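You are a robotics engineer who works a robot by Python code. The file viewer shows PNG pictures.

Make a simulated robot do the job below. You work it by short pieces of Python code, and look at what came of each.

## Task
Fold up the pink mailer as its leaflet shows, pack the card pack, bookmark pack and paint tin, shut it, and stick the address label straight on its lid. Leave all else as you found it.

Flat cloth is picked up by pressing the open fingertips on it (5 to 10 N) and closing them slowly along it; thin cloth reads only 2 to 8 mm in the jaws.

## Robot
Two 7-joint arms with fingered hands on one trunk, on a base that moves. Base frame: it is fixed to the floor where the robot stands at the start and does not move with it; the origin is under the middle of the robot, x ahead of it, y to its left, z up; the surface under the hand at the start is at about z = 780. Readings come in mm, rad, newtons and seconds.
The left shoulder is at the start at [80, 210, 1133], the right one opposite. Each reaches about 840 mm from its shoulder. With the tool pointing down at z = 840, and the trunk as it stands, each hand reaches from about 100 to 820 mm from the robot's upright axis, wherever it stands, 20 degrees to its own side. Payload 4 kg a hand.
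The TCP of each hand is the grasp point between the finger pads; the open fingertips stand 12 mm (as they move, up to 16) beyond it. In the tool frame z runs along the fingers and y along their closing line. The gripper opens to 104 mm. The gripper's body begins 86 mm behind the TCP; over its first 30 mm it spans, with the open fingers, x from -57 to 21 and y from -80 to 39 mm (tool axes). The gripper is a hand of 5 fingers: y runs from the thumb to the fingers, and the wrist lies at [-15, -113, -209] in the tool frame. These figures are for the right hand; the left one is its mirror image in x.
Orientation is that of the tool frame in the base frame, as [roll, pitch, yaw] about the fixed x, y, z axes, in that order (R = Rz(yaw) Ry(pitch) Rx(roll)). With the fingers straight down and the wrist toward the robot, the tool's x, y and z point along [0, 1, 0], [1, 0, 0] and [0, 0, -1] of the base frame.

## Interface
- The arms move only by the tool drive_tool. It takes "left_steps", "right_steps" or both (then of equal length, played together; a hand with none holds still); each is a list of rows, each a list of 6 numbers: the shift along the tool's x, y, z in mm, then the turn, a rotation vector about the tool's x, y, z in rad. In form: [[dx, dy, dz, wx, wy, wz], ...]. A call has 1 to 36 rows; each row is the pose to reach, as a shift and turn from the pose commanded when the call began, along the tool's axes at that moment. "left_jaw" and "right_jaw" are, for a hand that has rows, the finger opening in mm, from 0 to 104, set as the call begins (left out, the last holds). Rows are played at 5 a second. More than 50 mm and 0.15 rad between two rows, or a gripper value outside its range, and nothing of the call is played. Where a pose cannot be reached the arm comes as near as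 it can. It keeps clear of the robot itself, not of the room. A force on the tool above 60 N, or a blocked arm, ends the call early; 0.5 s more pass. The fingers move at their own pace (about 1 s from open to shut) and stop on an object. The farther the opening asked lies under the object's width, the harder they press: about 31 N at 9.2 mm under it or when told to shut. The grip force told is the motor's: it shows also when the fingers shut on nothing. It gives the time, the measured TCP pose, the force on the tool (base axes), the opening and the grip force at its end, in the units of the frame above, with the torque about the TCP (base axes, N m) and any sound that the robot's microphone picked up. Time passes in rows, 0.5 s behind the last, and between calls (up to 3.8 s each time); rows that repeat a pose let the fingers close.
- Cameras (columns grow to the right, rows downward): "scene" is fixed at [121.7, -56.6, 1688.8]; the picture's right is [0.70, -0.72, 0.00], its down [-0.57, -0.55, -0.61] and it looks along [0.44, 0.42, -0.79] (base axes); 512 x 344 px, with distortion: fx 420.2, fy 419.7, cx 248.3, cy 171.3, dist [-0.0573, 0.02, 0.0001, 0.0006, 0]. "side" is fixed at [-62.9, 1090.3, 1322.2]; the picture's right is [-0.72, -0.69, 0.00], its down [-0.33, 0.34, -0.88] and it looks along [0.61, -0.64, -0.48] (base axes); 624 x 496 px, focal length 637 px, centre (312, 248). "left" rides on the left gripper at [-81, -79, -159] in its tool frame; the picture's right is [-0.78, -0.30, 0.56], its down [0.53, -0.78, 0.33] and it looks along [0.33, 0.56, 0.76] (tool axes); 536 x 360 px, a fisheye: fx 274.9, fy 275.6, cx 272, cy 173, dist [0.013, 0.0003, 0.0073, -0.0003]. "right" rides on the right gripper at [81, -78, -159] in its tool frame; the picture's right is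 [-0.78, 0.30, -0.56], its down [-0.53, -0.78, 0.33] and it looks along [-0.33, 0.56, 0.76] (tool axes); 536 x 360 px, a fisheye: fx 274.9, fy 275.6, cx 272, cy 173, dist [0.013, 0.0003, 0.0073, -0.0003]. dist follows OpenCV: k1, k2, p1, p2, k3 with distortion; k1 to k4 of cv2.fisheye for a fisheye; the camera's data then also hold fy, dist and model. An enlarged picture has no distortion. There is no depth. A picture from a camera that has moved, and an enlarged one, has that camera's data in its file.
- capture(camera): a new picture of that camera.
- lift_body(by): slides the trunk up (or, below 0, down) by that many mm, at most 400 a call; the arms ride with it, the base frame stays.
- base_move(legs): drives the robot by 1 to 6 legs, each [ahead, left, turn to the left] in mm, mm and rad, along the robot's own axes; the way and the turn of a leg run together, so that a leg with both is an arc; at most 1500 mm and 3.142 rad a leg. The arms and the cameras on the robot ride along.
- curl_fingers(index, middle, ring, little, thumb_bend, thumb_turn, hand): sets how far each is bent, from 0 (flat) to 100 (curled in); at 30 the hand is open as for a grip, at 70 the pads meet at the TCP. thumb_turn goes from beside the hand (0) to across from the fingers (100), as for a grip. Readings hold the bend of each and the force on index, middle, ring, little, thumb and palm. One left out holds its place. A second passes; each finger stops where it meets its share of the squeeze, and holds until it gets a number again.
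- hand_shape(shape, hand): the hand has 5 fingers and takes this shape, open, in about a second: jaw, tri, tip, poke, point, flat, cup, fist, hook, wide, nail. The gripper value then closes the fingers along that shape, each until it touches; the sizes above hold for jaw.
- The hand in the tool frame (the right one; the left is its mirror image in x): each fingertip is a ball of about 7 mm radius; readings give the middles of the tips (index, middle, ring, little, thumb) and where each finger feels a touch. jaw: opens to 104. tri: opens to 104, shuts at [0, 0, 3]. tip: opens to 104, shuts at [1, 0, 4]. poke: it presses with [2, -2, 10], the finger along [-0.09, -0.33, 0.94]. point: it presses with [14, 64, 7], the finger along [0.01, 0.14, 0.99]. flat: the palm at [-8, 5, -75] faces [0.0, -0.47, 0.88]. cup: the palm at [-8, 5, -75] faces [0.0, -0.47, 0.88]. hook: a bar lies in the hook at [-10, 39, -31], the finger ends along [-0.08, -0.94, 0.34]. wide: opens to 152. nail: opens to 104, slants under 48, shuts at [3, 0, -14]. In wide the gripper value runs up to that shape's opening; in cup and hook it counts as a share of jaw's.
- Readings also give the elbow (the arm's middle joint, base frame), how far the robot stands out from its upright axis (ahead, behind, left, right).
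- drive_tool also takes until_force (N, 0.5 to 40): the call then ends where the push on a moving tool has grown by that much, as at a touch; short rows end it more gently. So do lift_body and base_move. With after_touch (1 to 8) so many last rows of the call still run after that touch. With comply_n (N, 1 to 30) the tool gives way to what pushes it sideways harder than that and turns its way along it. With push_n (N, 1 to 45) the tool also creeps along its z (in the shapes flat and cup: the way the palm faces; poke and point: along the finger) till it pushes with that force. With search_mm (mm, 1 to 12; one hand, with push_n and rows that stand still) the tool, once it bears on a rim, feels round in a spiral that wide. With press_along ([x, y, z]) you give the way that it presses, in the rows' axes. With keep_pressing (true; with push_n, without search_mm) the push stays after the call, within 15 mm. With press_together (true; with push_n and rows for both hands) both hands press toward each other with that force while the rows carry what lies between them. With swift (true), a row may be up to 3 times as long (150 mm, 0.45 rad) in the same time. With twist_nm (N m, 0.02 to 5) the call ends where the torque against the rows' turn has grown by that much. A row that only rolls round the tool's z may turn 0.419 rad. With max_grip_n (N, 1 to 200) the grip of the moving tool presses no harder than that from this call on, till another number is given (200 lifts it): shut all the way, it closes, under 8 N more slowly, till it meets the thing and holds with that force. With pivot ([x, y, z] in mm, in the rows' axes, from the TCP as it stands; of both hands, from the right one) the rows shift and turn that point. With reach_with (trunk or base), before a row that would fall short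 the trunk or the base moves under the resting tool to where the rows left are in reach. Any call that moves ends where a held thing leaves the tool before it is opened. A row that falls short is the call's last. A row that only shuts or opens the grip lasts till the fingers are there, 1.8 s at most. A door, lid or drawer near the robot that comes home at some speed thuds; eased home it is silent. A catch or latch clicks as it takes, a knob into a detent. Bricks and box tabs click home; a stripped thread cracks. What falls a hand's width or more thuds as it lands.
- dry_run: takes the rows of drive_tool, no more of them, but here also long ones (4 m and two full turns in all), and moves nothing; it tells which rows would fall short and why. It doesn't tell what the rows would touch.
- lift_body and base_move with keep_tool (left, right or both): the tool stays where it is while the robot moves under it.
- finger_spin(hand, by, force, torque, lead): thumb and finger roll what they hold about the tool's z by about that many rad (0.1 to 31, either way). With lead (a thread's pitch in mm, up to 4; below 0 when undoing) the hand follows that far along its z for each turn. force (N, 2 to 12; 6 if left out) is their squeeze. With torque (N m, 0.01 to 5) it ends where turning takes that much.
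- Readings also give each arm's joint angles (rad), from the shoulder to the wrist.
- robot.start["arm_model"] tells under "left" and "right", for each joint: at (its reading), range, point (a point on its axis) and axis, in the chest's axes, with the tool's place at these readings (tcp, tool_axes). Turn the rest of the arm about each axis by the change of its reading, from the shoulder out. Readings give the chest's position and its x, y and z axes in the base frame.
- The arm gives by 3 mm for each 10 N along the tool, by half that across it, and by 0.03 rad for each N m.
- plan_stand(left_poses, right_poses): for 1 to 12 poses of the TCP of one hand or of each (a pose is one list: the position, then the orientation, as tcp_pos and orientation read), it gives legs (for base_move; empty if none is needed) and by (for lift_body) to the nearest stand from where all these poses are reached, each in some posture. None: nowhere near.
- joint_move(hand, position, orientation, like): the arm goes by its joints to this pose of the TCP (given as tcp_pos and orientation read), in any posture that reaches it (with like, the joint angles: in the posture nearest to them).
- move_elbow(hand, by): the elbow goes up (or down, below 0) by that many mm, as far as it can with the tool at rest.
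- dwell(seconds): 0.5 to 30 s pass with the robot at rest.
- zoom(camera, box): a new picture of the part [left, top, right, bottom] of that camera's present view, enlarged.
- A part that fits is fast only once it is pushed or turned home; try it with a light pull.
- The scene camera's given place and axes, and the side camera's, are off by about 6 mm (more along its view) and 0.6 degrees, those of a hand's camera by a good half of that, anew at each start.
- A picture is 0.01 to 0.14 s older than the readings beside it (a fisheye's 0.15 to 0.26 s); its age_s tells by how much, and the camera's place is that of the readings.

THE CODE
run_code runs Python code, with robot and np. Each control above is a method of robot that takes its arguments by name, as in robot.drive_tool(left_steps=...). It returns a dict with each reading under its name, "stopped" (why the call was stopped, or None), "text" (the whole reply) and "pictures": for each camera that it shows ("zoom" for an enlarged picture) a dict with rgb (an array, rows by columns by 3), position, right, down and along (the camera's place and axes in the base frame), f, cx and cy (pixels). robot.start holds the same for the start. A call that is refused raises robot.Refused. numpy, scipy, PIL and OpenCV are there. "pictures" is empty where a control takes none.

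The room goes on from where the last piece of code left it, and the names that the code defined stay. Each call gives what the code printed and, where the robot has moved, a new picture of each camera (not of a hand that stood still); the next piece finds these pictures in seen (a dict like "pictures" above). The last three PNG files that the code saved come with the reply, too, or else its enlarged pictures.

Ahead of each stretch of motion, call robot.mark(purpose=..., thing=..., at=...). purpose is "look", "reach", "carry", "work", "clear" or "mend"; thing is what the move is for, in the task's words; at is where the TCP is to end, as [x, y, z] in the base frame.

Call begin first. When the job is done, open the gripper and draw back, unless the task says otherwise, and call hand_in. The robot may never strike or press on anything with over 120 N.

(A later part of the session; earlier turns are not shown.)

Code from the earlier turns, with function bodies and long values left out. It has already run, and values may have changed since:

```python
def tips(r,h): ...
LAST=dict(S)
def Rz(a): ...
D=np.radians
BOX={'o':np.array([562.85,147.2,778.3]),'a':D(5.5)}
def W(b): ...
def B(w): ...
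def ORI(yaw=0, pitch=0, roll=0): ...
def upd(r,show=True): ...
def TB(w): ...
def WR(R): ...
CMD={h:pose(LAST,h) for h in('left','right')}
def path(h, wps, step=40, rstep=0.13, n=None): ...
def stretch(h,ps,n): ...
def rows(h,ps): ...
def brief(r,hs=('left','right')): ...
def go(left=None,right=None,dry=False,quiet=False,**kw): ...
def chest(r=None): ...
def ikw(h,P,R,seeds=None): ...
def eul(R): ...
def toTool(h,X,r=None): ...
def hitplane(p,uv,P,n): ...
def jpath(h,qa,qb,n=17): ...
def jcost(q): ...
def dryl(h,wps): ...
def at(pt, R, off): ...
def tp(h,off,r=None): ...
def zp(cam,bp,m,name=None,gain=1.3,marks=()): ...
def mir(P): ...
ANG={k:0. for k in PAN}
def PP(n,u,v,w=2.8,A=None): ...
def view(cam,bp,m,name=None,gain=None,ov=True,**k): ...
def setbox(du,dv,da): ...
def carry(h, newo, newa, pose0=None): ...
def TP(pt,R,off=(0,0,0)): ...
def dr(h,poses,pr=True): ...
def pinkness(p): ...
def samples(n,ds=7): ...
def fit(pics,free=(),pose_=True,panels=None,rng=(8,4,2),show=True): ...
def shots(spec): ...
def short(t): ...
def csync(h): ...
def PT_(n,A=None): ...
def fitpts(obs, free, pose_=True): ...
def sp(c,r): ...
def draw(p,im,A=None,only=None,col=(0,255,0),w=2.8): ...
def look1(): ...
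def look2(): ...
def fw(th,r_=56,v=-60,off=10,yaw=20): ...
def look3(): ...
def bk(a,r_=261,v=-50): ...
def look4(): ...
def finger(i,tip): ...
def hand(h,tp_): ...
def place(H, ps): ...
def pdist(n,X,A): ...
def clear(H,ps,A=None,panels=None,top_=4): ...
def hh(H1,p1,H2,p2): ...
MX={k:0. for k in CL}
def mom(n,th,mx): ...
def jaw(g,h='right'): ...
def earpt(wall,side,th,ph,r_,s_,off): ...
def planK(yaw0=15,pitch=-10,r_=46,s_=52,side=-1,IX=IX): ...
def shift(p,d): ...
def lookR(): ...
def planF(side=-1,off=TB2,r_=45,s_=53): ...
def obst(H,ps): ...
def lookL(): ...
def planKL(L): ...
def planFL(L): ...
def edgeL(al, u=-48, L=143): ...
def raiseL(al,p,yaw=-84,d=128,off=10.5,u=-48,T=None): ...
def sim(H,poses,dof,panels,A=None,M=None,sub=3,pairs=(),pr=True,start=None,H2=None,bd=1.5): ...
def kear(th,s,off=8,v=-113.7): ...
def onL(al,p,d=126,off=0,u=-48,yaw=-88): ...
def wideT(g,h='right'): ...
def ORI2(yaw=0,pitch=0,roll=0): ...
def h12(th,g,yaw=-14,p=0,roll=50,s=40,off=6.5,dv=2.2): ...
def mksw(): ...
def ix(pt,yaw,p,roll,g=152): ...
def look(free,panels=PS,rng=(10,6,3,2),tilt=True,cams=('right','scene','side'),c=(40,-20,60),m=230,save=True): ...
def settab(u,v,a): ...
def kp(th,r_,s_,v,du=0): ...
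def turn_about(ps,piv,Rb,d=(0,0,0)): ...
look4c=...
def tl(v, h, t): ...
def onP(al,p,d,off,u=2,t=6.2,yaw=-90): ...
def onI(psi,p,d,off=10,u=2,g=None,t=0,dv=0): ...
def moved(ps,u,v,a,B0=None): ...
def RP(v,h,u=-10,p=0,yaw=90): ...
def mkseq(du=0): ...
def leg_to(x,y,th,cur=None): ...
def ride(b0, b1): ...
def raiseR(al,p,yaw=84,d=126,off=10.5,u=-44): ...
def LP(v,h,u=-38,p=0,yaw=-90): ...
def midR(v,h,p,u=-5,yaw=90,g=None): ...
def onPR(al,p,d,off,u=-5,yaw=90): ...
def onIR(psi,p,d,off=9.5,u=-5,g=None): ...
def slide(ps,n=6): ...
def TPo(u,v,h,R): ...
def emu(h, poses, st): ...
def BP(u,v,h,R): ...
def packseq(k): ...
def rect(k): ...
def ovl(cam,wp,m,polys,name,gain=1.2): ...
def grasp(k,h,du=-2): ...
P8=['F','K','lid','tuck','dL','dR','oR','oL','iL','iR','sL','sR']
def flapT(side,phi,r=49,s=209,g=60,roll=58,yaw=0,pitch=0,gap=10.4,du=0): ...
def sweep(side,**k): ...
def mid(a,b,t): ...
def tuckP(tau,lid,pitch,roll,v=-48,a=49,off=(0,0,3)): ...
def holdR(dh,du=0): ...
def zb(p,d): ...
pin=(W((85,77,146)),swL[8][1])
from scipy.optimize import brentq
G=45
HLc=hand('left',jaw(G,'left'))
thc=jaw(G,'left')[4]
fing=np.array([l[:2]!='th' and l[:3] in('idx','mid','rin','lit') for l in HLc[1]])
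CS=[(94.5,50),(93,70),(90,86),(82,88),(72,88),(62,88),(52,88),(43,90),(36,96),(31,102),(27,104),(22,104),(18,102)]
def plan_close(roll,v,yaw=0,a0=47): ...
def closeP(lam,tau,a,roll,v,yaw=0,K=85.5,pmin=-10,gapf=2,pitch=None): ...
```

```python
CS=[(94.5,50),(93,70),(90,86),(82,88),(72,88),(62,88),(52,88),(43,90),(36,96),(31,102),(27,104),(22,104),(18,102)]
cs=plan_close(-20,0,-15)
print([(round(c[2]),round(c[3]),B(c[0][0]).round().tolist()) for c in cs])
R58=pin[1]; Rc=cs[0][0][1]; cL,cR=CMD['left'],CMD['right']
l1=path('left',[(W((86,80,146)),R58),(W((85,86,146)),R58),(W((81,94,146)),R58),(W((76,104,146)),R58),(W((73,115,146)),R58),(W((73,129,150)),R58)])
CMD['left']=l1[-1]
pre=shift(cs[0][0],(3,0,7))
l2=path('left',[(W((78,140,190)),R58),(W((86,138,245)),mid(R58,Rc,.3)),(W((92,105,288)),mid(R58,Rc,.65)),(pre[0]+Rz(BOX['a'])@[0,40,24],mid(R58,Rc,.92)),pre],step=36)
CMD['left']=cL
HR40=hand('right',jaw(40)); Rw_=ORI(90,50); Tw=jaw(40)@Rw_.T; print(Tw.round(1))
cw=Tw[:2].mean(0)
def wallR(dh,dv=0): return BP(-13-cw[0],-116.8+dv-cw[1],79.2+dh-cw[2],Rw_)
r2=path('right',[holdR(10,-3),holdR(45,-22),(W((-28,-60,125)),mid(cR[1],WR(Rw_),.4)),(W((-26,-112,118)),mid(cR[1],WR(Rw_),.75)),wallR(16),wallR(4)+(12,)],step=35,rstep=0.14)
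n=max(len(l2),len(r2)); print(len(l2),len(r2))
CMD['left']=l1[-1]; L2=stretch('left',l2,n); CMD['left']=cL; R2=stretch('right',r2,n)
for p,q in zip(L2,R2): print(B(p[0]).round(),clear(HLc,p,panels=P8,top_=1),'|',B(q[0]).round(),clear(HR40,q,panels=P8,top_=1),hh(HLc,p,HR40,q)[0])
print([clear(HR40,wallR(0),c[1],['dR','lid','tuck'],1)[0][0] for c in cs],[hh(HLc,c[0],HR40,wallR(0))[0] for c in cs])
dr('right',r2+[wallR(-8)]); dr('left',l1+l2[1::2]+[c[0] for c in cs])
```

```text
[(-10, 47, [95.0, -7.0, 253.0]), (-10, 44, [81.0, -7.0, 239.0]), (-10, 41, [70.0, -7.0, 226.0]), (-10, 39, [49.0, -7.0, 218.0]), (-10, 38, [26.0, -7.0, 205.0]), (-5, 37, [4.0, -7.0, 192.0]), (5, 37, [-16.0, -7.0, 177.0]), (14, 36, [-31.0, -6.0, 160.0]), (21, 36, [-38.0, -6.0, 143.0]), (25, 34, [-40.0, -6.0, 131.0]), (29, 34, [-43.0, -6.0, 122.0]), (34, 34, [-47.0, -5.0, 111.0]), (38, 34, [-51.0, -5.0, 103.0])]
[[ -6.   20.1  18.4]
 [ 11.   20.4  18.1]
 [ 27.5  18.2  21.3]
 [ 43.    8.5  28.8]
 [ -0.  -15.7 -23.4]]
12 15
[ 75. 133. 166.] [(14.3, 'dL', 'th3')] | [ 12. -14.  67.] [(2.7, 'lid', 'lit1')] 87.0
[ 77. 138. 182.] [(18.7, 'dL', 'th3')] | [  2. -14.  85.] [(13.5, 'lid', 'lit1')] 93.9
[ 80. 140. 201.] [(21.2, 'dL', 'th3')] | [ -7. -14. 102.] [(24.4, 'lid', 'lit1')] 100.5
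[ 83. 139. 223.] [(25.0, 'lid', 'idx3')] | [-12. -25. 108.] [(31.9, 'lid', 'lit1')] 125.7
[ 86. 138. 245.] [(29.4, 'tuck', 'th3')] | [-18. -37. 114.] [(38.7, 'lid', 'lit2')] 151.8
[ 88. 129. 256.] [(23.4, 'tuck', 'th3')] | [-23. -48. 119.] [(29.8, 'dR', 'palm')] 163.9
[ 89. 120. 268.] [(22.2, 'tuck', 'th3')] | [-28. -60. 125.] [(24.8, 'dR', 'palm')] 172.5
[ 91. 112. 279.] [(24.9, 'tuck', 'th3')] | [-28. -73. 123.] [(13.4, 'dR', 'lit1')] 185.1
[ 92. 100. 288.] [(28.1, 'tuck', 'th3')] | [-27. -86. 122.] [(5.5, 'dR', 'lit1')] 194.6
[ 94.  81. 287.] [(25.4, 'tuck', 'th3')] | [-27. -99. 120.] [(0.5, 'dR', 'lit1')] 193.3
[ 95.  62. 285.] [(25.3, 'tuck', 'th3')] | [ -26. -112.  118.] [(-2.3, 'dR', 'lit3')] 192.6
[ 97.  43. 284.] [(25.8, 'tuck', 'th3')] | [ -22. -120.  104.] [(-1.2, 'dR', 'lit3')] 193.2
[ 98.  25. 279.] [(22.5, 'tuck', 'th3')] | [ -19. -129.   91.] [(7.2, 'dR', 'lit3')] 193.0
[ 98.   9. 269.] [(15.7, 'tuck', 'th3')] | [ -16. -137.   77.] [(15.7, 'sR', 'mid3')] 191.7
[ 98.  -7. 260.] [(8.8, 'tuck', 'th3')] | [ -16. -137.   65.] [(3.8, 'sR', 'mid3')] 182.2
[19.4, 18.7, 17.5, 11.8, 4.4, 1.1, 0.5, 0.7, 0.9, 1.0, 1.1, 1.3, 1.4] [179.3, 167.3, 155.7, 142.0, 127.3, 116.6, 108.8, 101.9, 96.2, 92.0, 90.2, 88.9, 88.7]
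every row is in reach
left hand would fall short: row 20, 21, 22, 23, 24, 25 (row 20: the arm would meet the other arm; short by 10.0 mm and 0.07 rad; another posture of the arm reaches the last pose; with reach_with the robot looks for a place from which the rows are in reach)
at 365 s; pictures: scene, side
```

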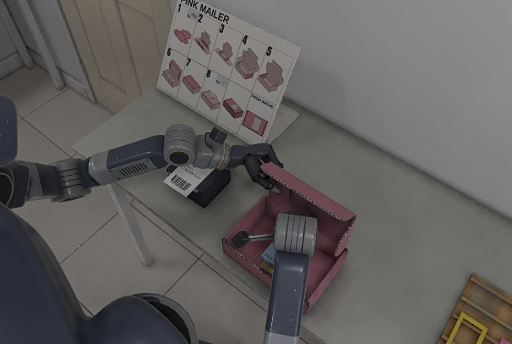

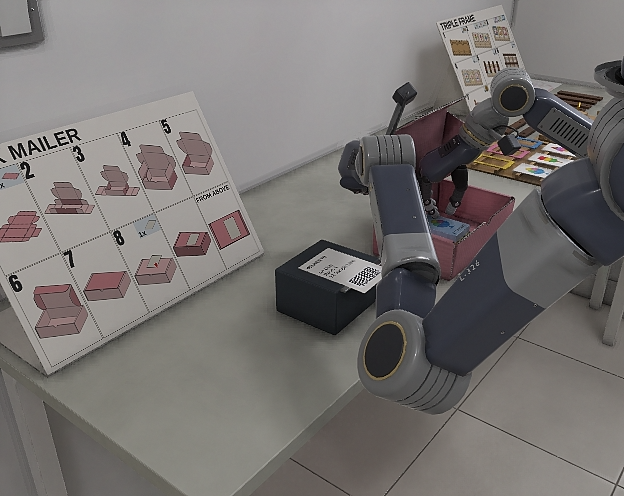

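```python
r2=path('right',[holdR(10,-3),holdR(48,-28),(W((-44,-60,125)),mid(cR[1],WR(Rw_),.4)),(W((-46,-122,116)),mid(cR[1],WR(Rw_),.75)),shift(wallR(18),(-6,-2,0)),wallR(4)+(14,)],step=35,rstep=0.14)
n=max(len(l2),len(r2))
CMD['left']=l1[-1]; L2=stretch('left',l2,n); CMD['left']=cL; R2=stretch('right',r2,n)
print([clear(HR40,q,panels=P8,top_=1)[0][:2] for q in R2]); print(min(hh(HLc,p,HR40,q)[0] for p,q in zip(L2,R2)))
t=go(left=L2+[c[0] for c in cs],right=R2+[wallR(-8)]*len(cs),dry=True)['text']
r=upd(robot.dwell(seconds=0.6)); brief(r,['left'])
if r['left_finger_gap']<5:
    robot.mark(purpose='clear',thing='pink mailer, left dust flap',at=l1[-1][0].round().tolist())
    r=go(left=l1,left_jaw=G)
    look4c(['lid','dL','K','tuck','dR'],panels=['F','K','lid','tuck','dL','dR','oR','oL'],c=(60,40,130),show=('left','scene','side'))
```

```text
[(2.7, 'lid'), (16.6, 'lid'), (30.6, 'lid'), (40.5, 'lid'), (42.0, 'F'), (38.4, 'dR'), (36.1, 'dR'), (26.5, 'dR'), (20.0, 'dR'), (16.1, 'dR'), (18.9, 'dR'), (14.5, 'dR'), (14.9, 'dR'), (17.8, 'sR'), (10.8, 'sR'), (3.8, 'sR')]
86.5
29 rows: every row is in reach
left fingertips at the last pose, as now bent (base frame): [[425.0, 164.0, 879.0], [433.0, 178.0, 875.0], [441.0, 194.0, 877.0], [439.0, 213.0, 879.0], [413.0, 171.0, 867.0]]
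right fingertips at the last pose, as now bent (base frame): [[470.0, 52.0, 839.0], [487.0, 54.0, 839.0], [503.0, 53.0, 842.0], [520.0, 46.0, 851.0], [478.0, 34.0, 819.0]]
left tcp [ 84.6  76.1 147.1] cmd err [-0.4 -0.9  1.1] rot err 0.005 F [ 2.9 -1.8 -0.1] gap 2.5 ff [5.5, 3.1, 0.1, 0.0, 5.8, 0.0]
   tips [[81.4, 71.5, 150.5], [82.7, 79.0, 137.3], [88.8, 91.2, 123.9], [86.2, 109.4, 117.3], [62.7, 74.5, 145.4]]
left tcp [ 73.1 129.9 149. ] cmd err [ 0.1  0.9 -1. ] rot err 0.005 F [ 0.2 -0.   0.3] gap 45.4 ff [0.0, 0.0, 0.0, 0.0, 0.0, 0.0]
   tips [[102.9, 122.8, 151.5], [102.8, 132.0, 137.6], [103.2, 144.1, 125.7], [104.8, 162.6, 119.7], [41.3, 127.5, 147.5]]
  > left joints allow a turn about the tool's z of: [0.349, -2.443]
box in TAB [-80.   41.5] -0.39 deg {'lid': np.float64(-0.8), 'dL': np.float64(92.0), 'K': np.float64(86.2), 'tuck': np.float64(53.8), 'dR': np.float64(89.4)} inliers 368 of 623
at 368 s; pictures: scene, left, side, a.png, b.png, c.png
```

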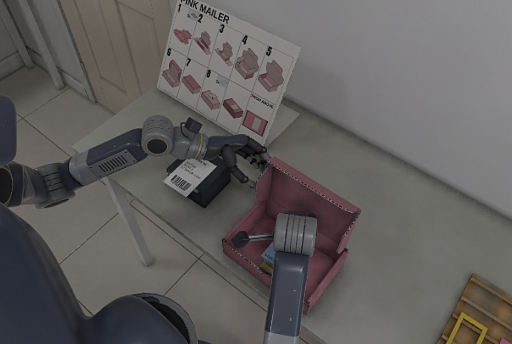

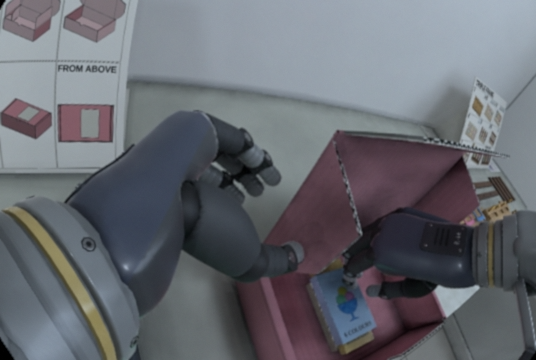

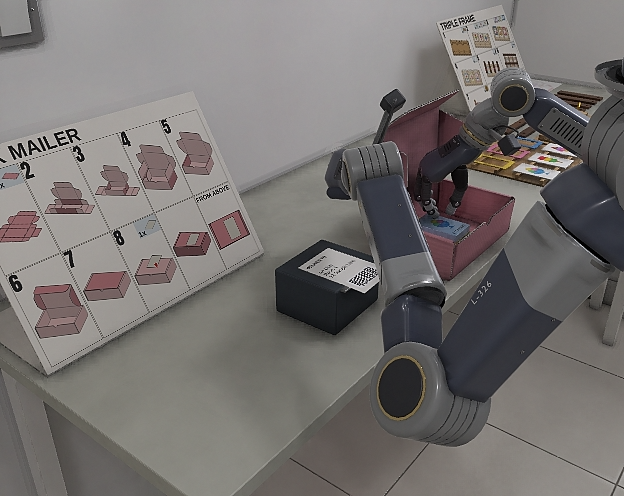

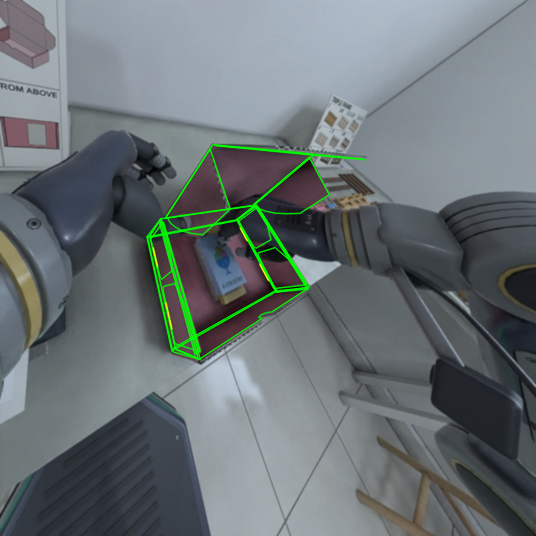

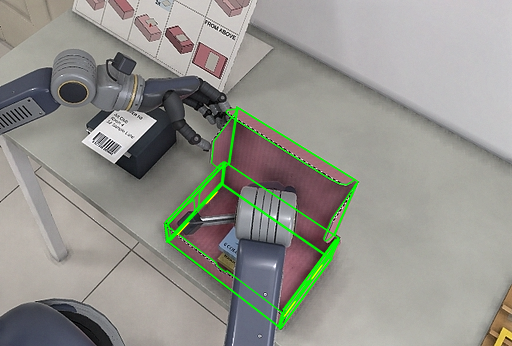

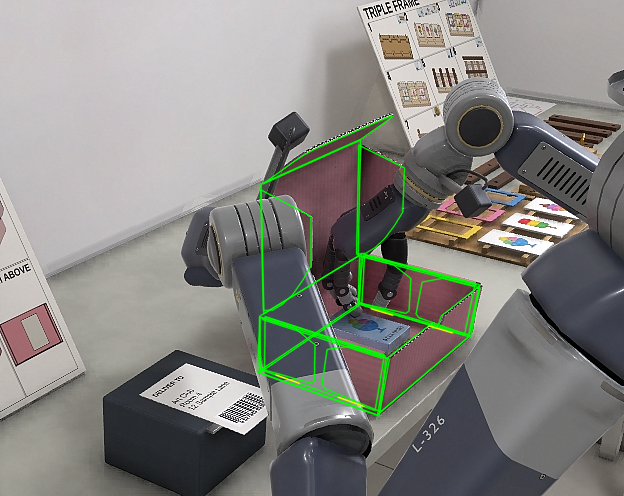

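```python
robot.mark(purpose='reach',thing='pink mailer, lid',at=L2[-1][0].round().tolist())
r=go(left=L2[:3],right=R2[:3],quiet=True,max_grip_n=200)
if not r['stopped']: r=go(left=L2[3:],right=R2[3:],right_jaw=40)
look4c(['lid','dL','K','tuck','dR','F'],panels=['F','K','lid','tuck','dL','dR','oR','oL'],c=(30,-20,120),show=('right','scene','side'))
view('right',(-13,-115,72),45,'a.png'); view('scene',(-13,-115,72),60,'b.png'); view('side',(40,0,200),150,'c.png');
```

```text
left tcp [ 96.4  -6.2 259.4] cmd err [-1.   1.2 -0.1] rot err 0.008 F [-0.9  0.3  0.5] gap 45.3 ff [0.0, 0.0, 0.0, 0.0, 0.0, 0.1]
   tips [[122.6, -20.2, 251.6], [125.6, -4.6, 246.6], [129.8, 11.8, 244.9], [136.9, 28.7, 251.4], [65.4, 0.7, 262.5]]
right tcp [ -14.3 -138.5   63.8] cmd err [ 0.1  0.4 -1.2] rot err 0.004 F [-0.7 -0.4 -0.4] gap 38.6 ff [0.0, 0.1, 0.0, 0.0, 0.0, 0.0]
   tips [[-20.6, -118.2, 82.8], [-3.1, -117.9, 81.4], [12.3, -120.3, 85.0], [29.1, -129.2, 94.9], [-14.5, -153.9, 40.5]]
  > left joints allow a turn about the tool's z of: [1.571, -1.047]
  > right joints allow a turn about the tool's z of: [4.712, 0.0]
box in TAB [-79.8  40.9] -0.39 deg {'lid': np.float64(-0.5), 'dL': np.float64(91.4), 'K': np.float64(86.6), 'tuck': np.float64(52.4), 'dR': np.float64(89.5), 'F': np.float64(85.7)} inliers 436 of 742
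at 373 s; pictures: scene, right, left, side, a.png, b.png, c.png
```

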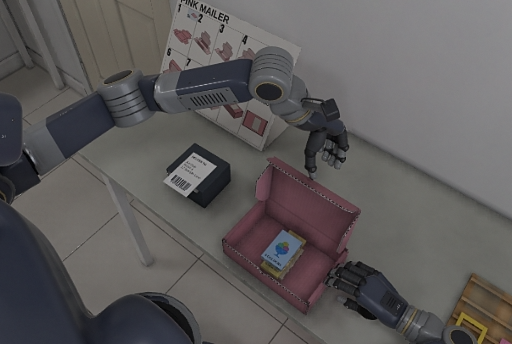

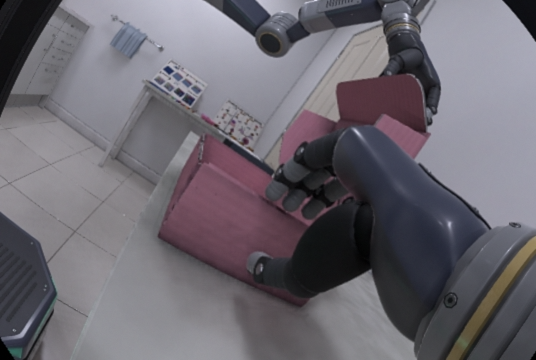

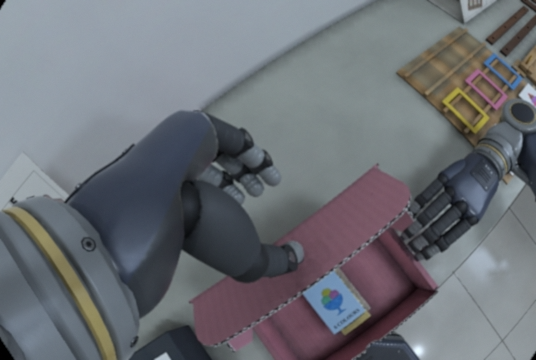

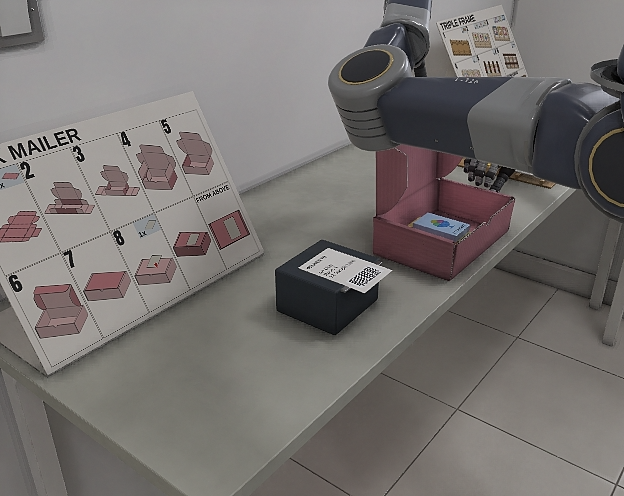

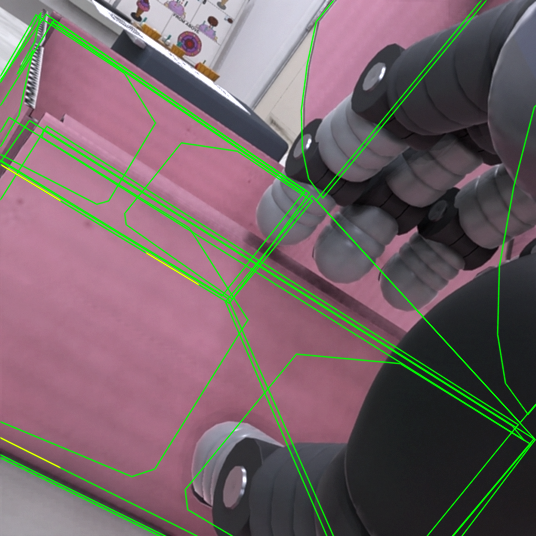

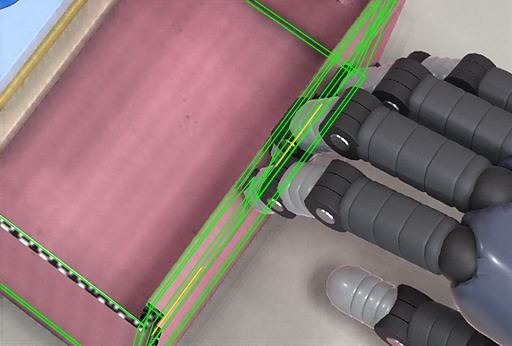

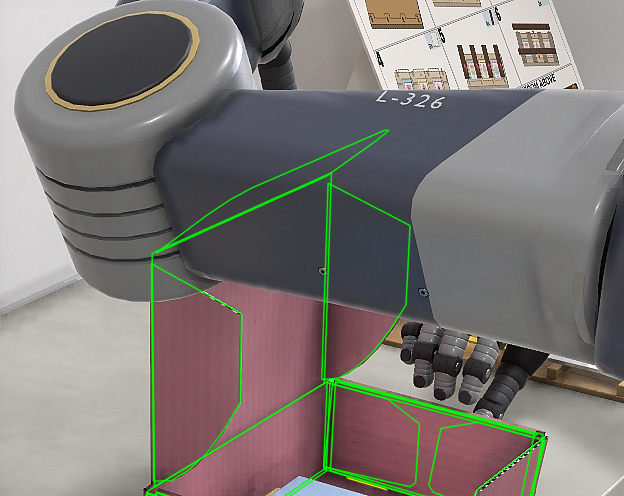

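```python
cs=plan_close(-20,0,-15)
robot.mark(purpose='work',thing='pink mailer, lid',at=cs[-1][0][0].round().tolist())
rr=[wallR(2,1.3),wallR(0,1.5),wallR(-2,1.8),wallR(-4,2.1),wallR(-6,2.4)]
r=go(left=path('left',[c[0] for c in cs[:3]],step=9),right=rr)
ANG.update(cs[2][1])
look4c(['lid','K','tuck'],panels=['F','K','lid','tuck','dL','dR','oR','oL'],c=(30,-20,140),show=('right','scene','left'))
```

```text
left tcp [ 68.6  -6.6 227.3] cmd err [-1.2  0.4  1.2] rot err 0.007 F [-0.  -0.2  3.5] gap 45.9 ff [0.0, 0.0, 0.0, 0.0, 3.4, 0.0]
   tips [[94.7, -20.8, 219.7], [97.8, -5.2, 214.6], [102.1, 11.2, 212.8], [109.3, 28.1, 219.2], [37.5, 0.5, 230.2]]
right tcp [ -15.4 -136.6   59.6] cmd err [ 0.1 -1.9  4.6] rot err 0.014 F [-0.5 -1.7  8.4] gap 41.6 ff [2.4, 5.7, 0.0, 0.1, 0.1, 0.0]
   tips [[-21.2, -115.5, 78.5], [-5.0, -115.1, 80.1], [11.3, -118.8, 81.1], [28.0, -128.0, 91.0], [-15.6, -151.8, 36.1]]
  > left joints allow a turn about the tool's z of: [1.745, -1.222]
  > right joints allow a turn about the tool's z of: [4.712, -0.175]
box in TAB [-79.3  41.4] -0.36 deg {'lid': np.float64(6.4), 'K': np.float64(86.8), 'tuck': np.float64(80.1)} inliers 397 of 691
at 375 s; pictures: scene, right, left, side, a.png, b.png, c.png
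```

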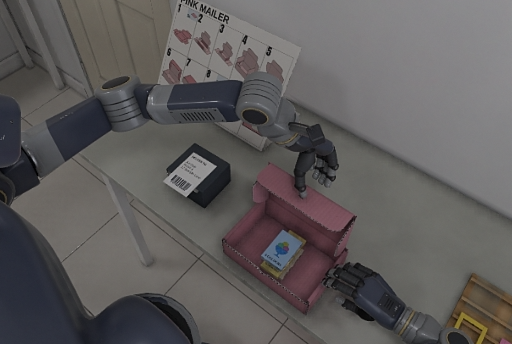

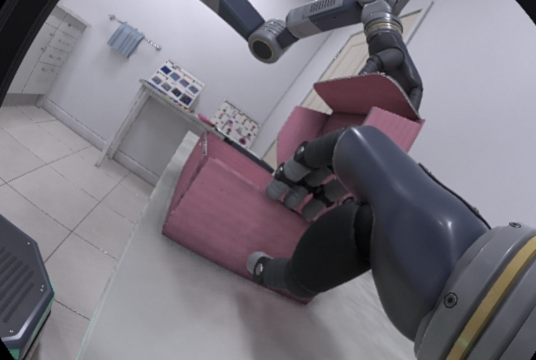

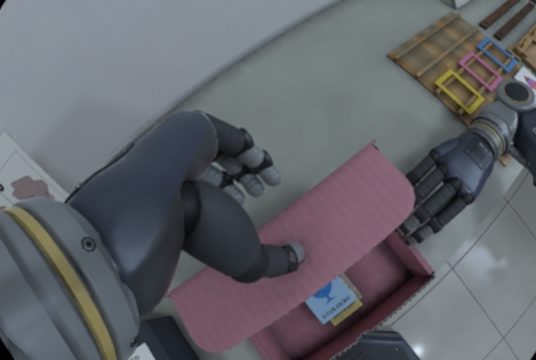

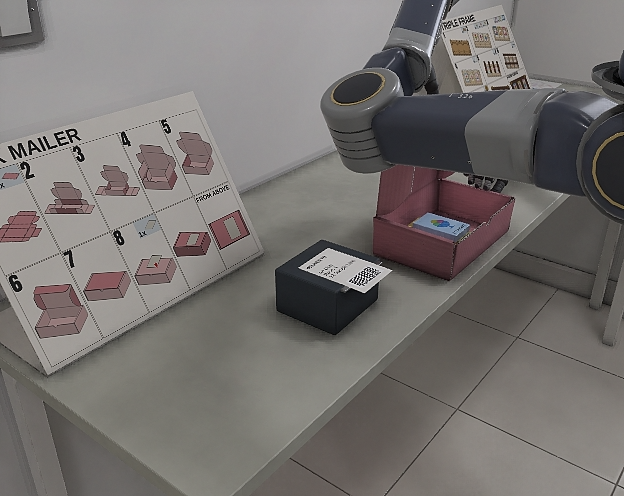

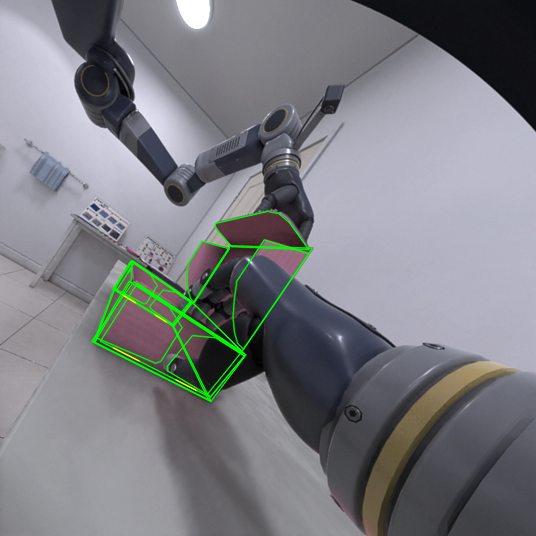

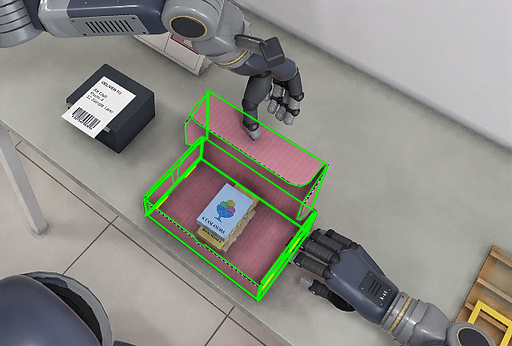

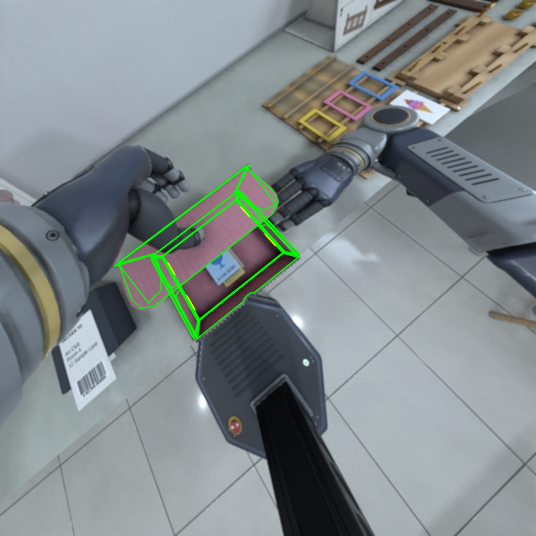

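```python
def thumb_a():
    R,t=PT_('tuck'); y=(B(tips(LAST,'left')[4])-t)@R; return y[0]-288.7,y[2]
print(thumb_a())
def closeP2(lam,tau,a,pen,K=86.5,roll=-20,v=0,yaw=-15,pmin=-10,gapf=2):
    A=dict(ANG,K=K,lid=180-K-lam,tuck=tau); c=PP('tuck',288.7+a,v,-9.8+pen,A)
    f=lambda p:at(c,ORI2(yaw,p,roll),thc)
    def g(p):
        X,rad=place(HLc,f(p)); return min((pdist(n,X[fing],A)[0]-rad[fing]).min() for n in('lid','tuck'))-gapf
    pitch=min(70,115-lam)
    while pitch>pmin and g(pitch-1)>0: pitch-=1
    return f(pitch),A,pitch
def replan(stages,a0,lam0,tau0,p0,**k):
    out=[]
    for lam,tau,pen in stages:
        a=a0
        for it in range(3):
            p,A,pit=closeP2(lam,tau,a,pen,**k); a=a0-9*D((lam0-lam)+(tau-tau0)-(pit-p0))
        out.append((p,A,pit,a))
    return out
c2=replan([(80,81,1.3),(72,82,1.3),(63,83,1.3),(55,84,1.3)],thumb_a()[0],86.8,80,-10)
print([(round(c[2]),round(c[3]),B(c[0][0]).round().tolist()) for c in c2])
tR=np.array(LAST['right_fingertips'])[:2].mean(0); cR=CMD['right']; pv=cR[0]+cR[1]@tR
rr=[]
for f_ in np.linspace(0,1,6)[1:]:
    Rn=WR(ORI(90,50+6*f_)); rr.append((pv+Rz(BOX['a'])@np.array([0,-1.0,-7.5])*f_-Rn@tR,Rn))
ll=path('left',[c[0] for c in c2],step=11)
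r=go(left=ll,right=rr+[rr[-1]]*(len(ll)-5))
ANG.update(c2[-1][1])
look4c(['lid','K','tuck'],panels=['F','K','lid','tuck','dL','dR','oR','oL'],c=(10,-20,120),show=('right','scene','left')); print(thumb_a())
view('scene',(0,-110,100),75,'b.png',ov=False); view('side',(0,20,110),150,'c.png',ov=False); view('right',(-5,-108,90),70,'a.png',ov=False);
```

```text
(np.float64(34.67083481373447), np.float64(-9.54654987940158))
[(-10, 33, [50.0, -7.0, 220.0]), (-10, 32, [30.0, -7.0, 210.0]), (-10, 30, [10.0, -7.0, 196.0]), (-10, 29, [-5.0, -7.0, 181.0])]
left tcp [ -7.2  -5.7 182.3] cmd err [-1.8  1.2  1.2] rot err 0.007 F [-1.2 -0.1  2.4] gap 45.9 ff [0.0, 0.0, 0.1, 0.0, 2.5, 0.0]
   tips [[18.9, -19.9, 174.7], [22.0, -4.3, 169.6], [26.3, 12.0, 167.8], [33.5, 29.0, 174.2], [-38.3, 1.4, 185.2]]
right tcp [ -16.6 -135.5   54.9] cmd err [-0.5 -1.4  9.6] rot err 0.031 F [ 1.9 -2.5 21.4] gap 40.7 ff [7.5, 13.9, 0.1, 0.0, 0.1, 0.1]
   tips [[-22.5, -116.8, 76.1], [-5.5, -114.7, 78.1], [10.0, -120.5, 78.6], [26.5, -130.9, 87.4], [-16.7, -147.7, 29.7]]
  > left joints allow a turn about the tool's z of: [2.443, -1.571]
  > right joints allow a turn about the tool's z of: [2.269, 0.0]
box in TAB [-79.5  41.8] -0.48 deg {'lid': np.float64(37.6), 'K': np.float64(86.0), 'tuck': np.float64(80.8)} inliers 313 of 615
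(np.float64(36.01324764248403), np.float64(-8.349674160765952))
at 377 s; pictures: scene, right, left, side, b.png, c.png, a.png
```

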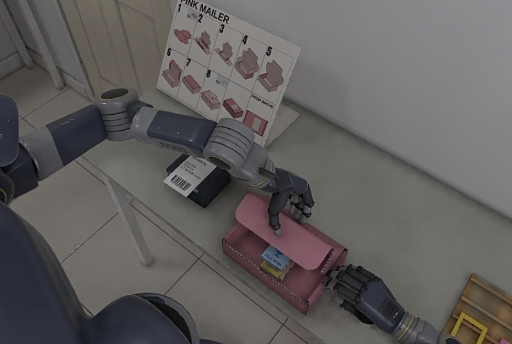

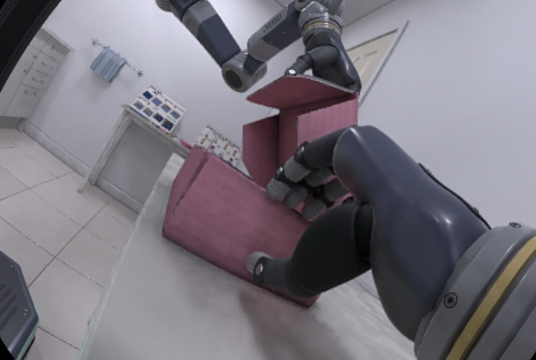

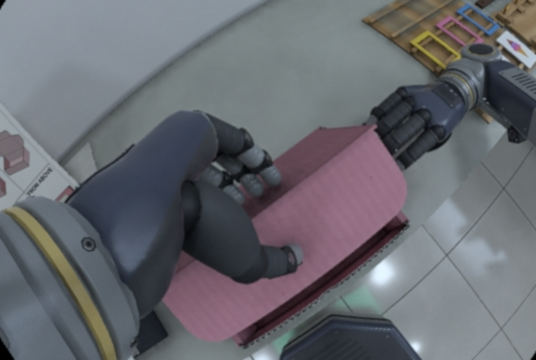

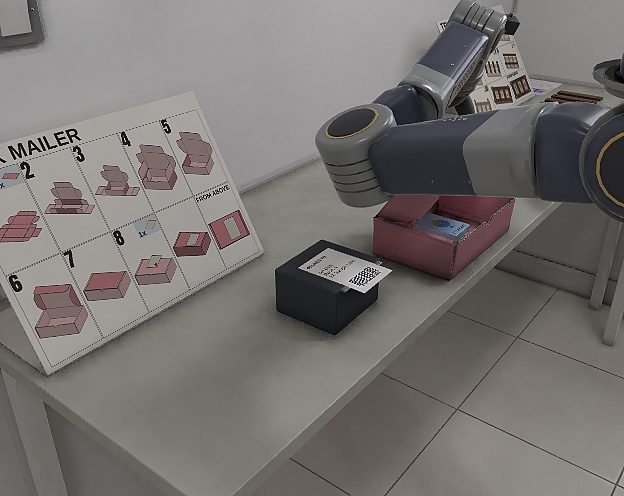

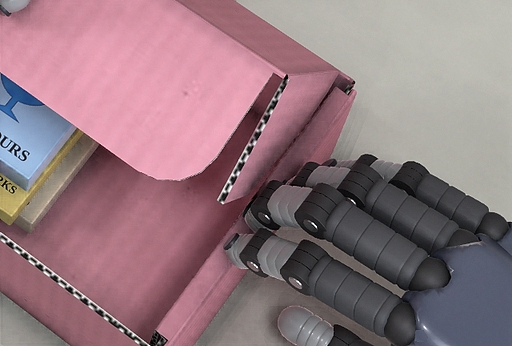

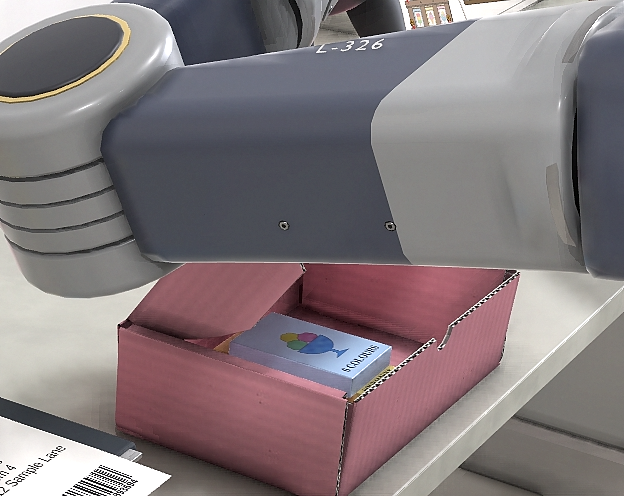

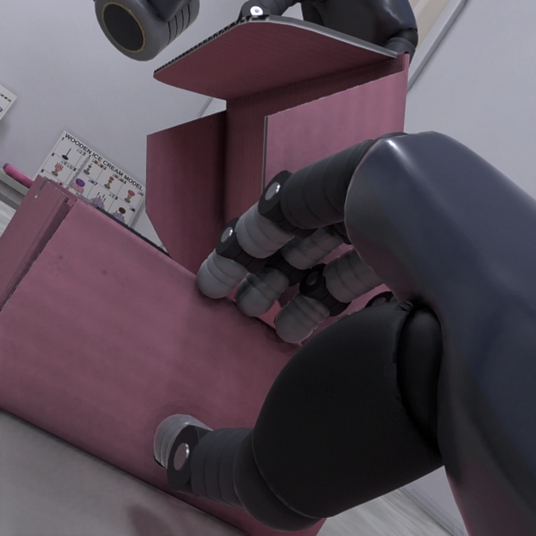

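```python
c3=replan([(49,85,1.5),(42,89,1.8),(37,95,2.2),(33,100,2.6)],35,56.4,81,-10,K=86,gapf=1)
print([(round(c[2]),round(c[3]),B(c[0][0]).round().tolist()) for c in c3])
ll=path('left',[c[0] for c in c3],step=8,rstep=0.08)
if dr('left',ll).startswith('every'):
    r=go(left=ll); print('right F',(np.array(LAST['right_contact_force'])@Rz(BOX['a'])).round(1))
    ANG.update(c3[-1][1])
    look4c(['lid','K','tuck'],panels=['F','K','lid','tuck','dL','dR','oR','oL'],c=(-10,-20,100),show=('right','scene','left')); print(thumb_a())
    view('scene',(-30,0,90),150,'b.png',ov=False); view('side',(-20,20,90),130,'c.png',ov=False); view('right',(-50,-60,95),90,'a.png',ov=False);
```

```text
[(3, 35, [-21.0, -7.0, 171.0]), (11, 35, [-31.0, -7.0, 157.0]), (15, 34, [-35.0, -6.0, 144.0]), (19, 33, [-36.0, -6.0, 135.0])]
every row is in reach
left tcp [-39.9  -5.1 136.1] cmd err [-3.5  1.1  1.3] rot err 0.007 F [-2.9  0.8  2.5] gap 45.5 ff [0.0, 0.0, 0.0, 0.0, 4.2, 0.0]
   tips [[-13.8, -19.4, 143.5], [-8.2, -4.5, 138.5], [-2.9, 11.6, 137.0], [1.0, 29.4, 144.0], [-68.2, 0.4, 122.9]]
  > left joints allow a turn about the tool's z of: [2.967, -1.745]
right F [-0.6  1.  25.8]
box in TAB [-78.9  41.6] -0.47 deg {'lid': np.float64(59.9), 'K': np.float64(86.8), 'tuck': np.float64(86.3)} inliers 258 of 498
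(np.float64(36.80898255691898), np.float64(-2.6032448957893544))
at 379 s; pictures: scene, left, side, b.png, c.png, a.png
```

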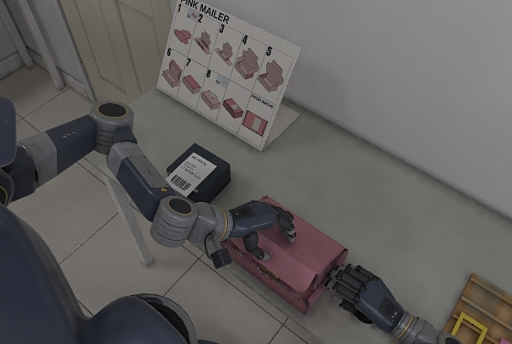

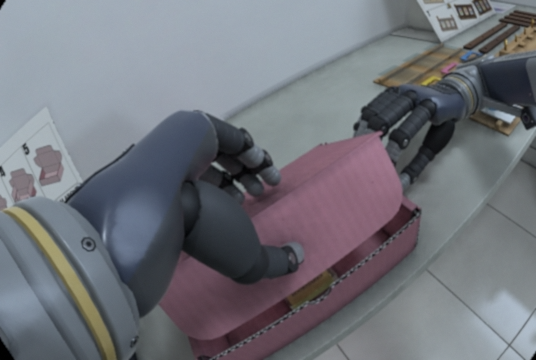

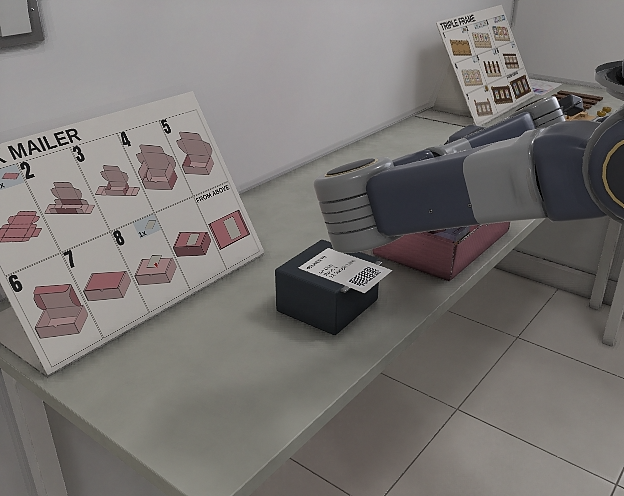

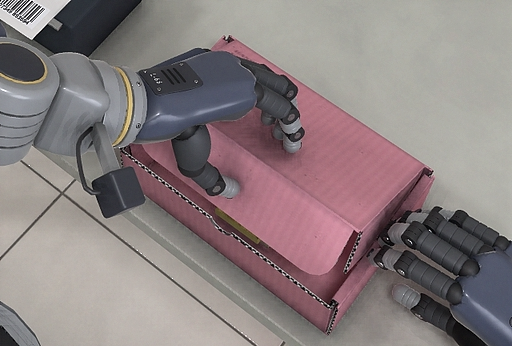

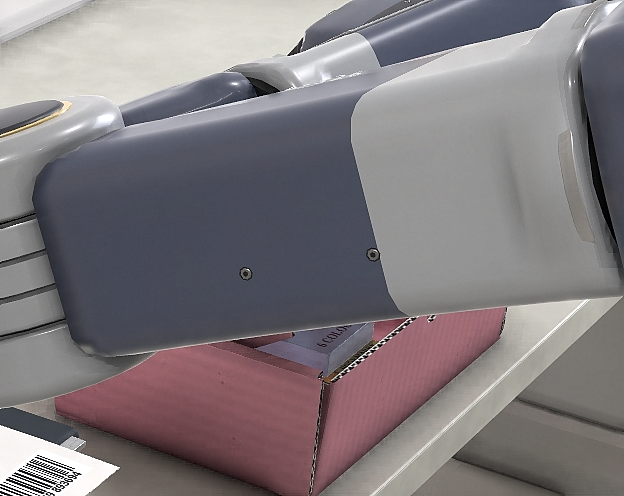

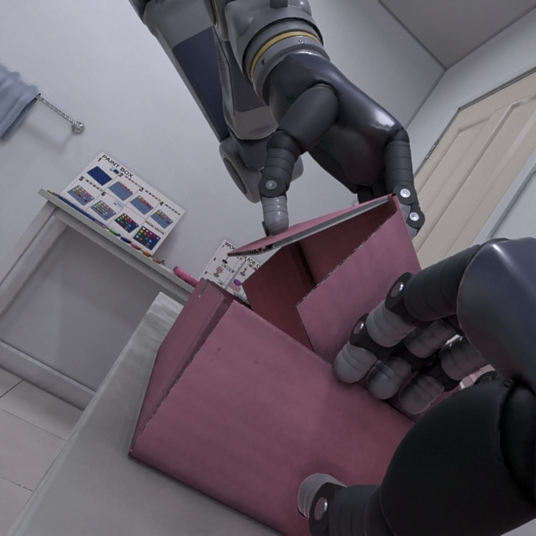

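```python
ANG['tuck']=97; print(thumb_a(),PP('tuck',352,0,0),PP('F',-142.7,50,2.8))
view('right',(-65,-60,100),60,'a.png'); view('scene',(-60,-40,100),90,'b.png'); view('left',(-65,-20,100),80,'c.png');
```

```text
(np.float64(35.420725414586684), np.float64(-9.384218918200569)) [-72.6782009    0.          93.77107335] [-78.23467196  50.          69.51205639]
at 379 s; pictures: a.png, b.png, c.png
```

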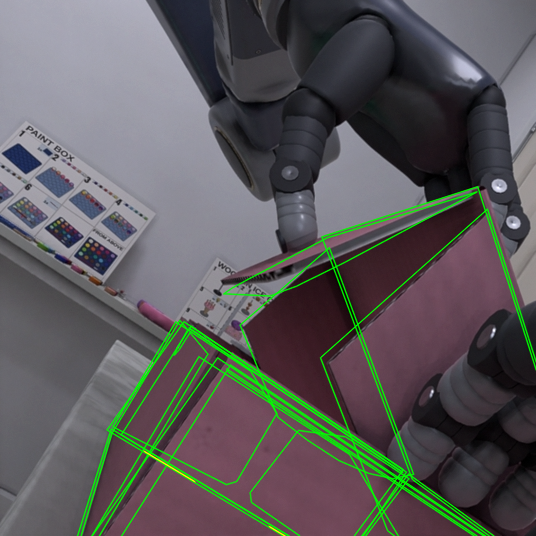

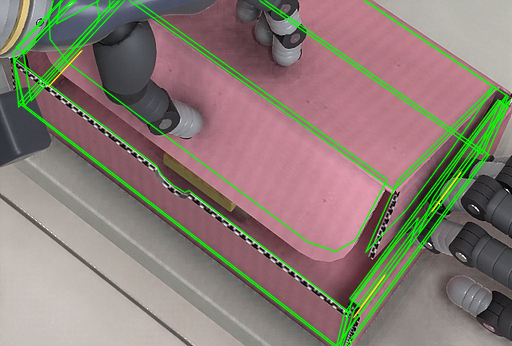

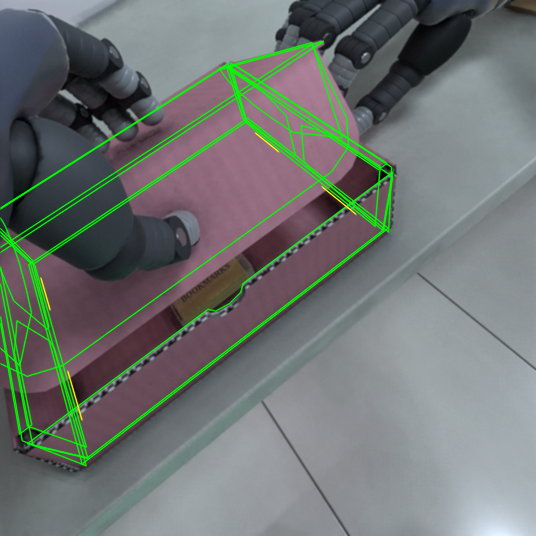

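```python
c4=replan([(30.5,102,4.4),(27,104,4.7),(23,104,4.7),(19.5,103,4.6)],35.5,33.3,96,19,K=86.3,gapf=0.5)
print([(round(c[2]),round(c[3]),B(c[0][0]).round().tolist(),B(c[0][0]+c[0][1]@thc).round().tolist()) for c in c4])
ll=path('left',[c[0] for c in c4],step=6,rstep=0.06)
if dr('left',ll).startswith('every'):
    r=go(left=ll); print('right F',(np.array(LAST['right_contact_force'])@Rz(BOX['a'])).round(1))
    ANG.update(c4[-1][1]); print(thumb_a())
    view('right',(-65,-60,85),60,'a.png',ov=False); view('scene',(-60,-20,80),120,'b.png',ov=False); view('left',(-65,-20,80),80,'c.png',ov=False);
```

```text
[(23, 35, [-38.0, -6.0, 127.0], [-64.0, 0.0, 113.0]), (25, 34, [-39.0, -6.0, 119.0], [-65.0, 0.0, 104.0]), (29, 34, [-42.0, -6.0, 111.0], [-67.0, 0.0, 94.0]), (33, 34, [-45.0, -5.0, 104.0], [-69.0, -0.0, 85.0])]
every row is in reach
left tcp [-49.6  -3.7 105.5] cmd err [-4.2  1.5  1.8] rot err 0.007 F [-3.5  1.7  2.2] gap 44.6 ff [0.0, 0.0, 0.0, 0.0, 4.6, 0.0]
   tips [[-26.1, -17.3, 119.7], [-19.3, -2.7, 115.2], [-13.7, 13.3, 113.8], [-11.3, 31.5, 120.2], [-72.5, 1.2, 87.5]]
  > left joints allow a turn about the tool's z of: [4.189, -1.396]
right F [ 1.1  0.1 24.5]
(np.float64(32.333332103159194), np.float64(-9.05378891509217))
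at 381 s; pictures: scene, left, side, a.png, b.png, c.png
```

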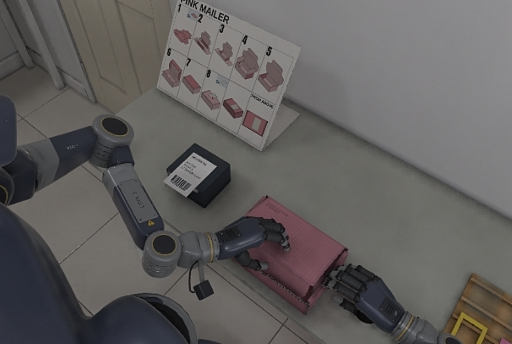

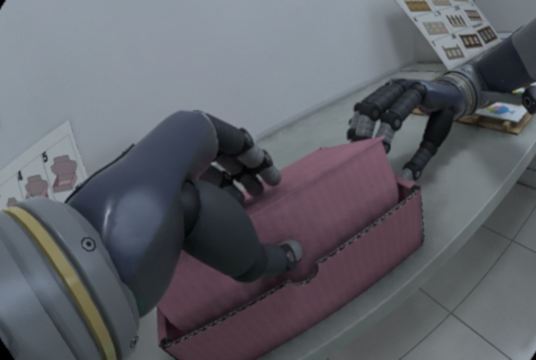

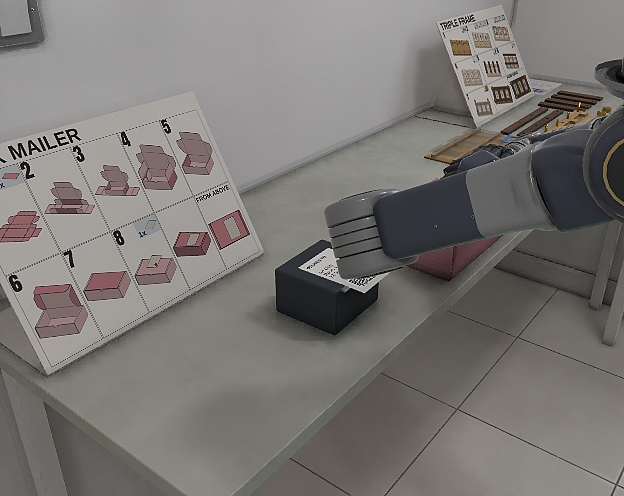

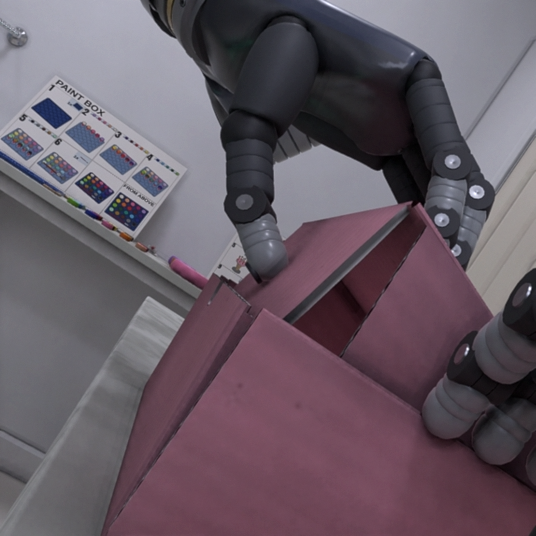

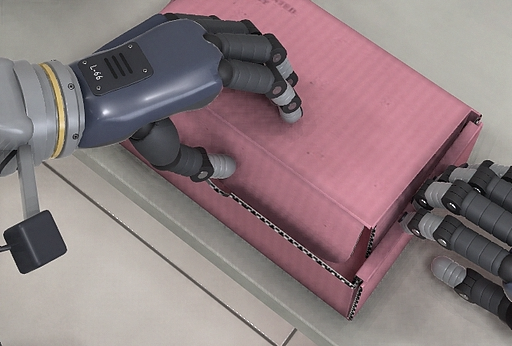

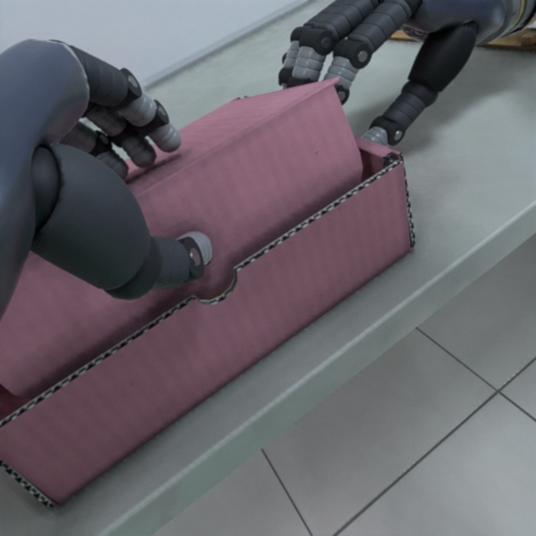

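```python
TLf=jaw(G,'left'); fm=TLf[1:3].mean(0); cL=CMD['left']; f0=B(cL[0]+cL[1]@fm); print(f0.round(1))
st=[(-22,111.5,31,-19),(-27,104,23,-17),(-30,96,15,-15),(-32,88,8,-13),(-33,81,3,-11),(-33,76,0,-10),(-33,73,0,-10)]
ps=[at((u,f0[1]-2,h),ORI2(-15,p,ro),fm) for u,h,p,ro in st]
print([(clear(HLc,p,panels=['F'],top_=1)[0][0],B(p[0]+p[1]@thc).round().tolist()) for p in ps])
ll=path('left',ps,step=12,rstep=0.08)
if dr('left',ll).startswith('every'):
    robot.mark(purpose='work',thing='pink mailer, lid',at=ll[-1][0].round().tolist())
    r=go(left=ll); print('right F',(np.array(LAST['right_contact_force'])@Rz(BOX['a'])).round(1))
    ANG.update(lid=94,tuck=84)
    view('right',(-30,-80,70),80,'a.png',ov=False); view('scene',(-20,0,70),140,'b.png',ov=False); view('left',(-55,-20,70),100,'c.png',ov=False);
```

```text
[-12.1   3.8 112.9]
[(9.0, [-80.0, -2.0, 85.0]), (10.4, [-87.0, -1.0, 85.0]), (12.4, [-92.0, -1.0, 84.0]), (13.2, [-95.0, -1.0, 83.0]), (12.6, [-96.0, -1.0, 81.0]), (11.5, [-96.0, -1.0, 79.0]), (10.4, [-96.0, -1.0, 76.0])]
every row is in reach
left tcp [-67.3  -7.9  81.2] cmd err [-0.5  0.5  2.7] rot err 0.006 F [-0.2  0.3  7. ] gap 44.0 ff [0.0, 5.8, 0.6, 0.0, 0.0, 0.1]
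   tips [[-40.1, -21.9, 77.9], [-38.4, -5.0, 76.4], [-31.8, 9.7, 77.2], [-25.7, 26.3, 86.5], [-96.9, -0.2, 77.7]]
  > left joints allow a turn about the tool's z of: [3.665, -2.094]
right F [ 3.5  0.7 24.6]
at 384 s; pictures: scene, left, side, a.png, b.png, c.png
```

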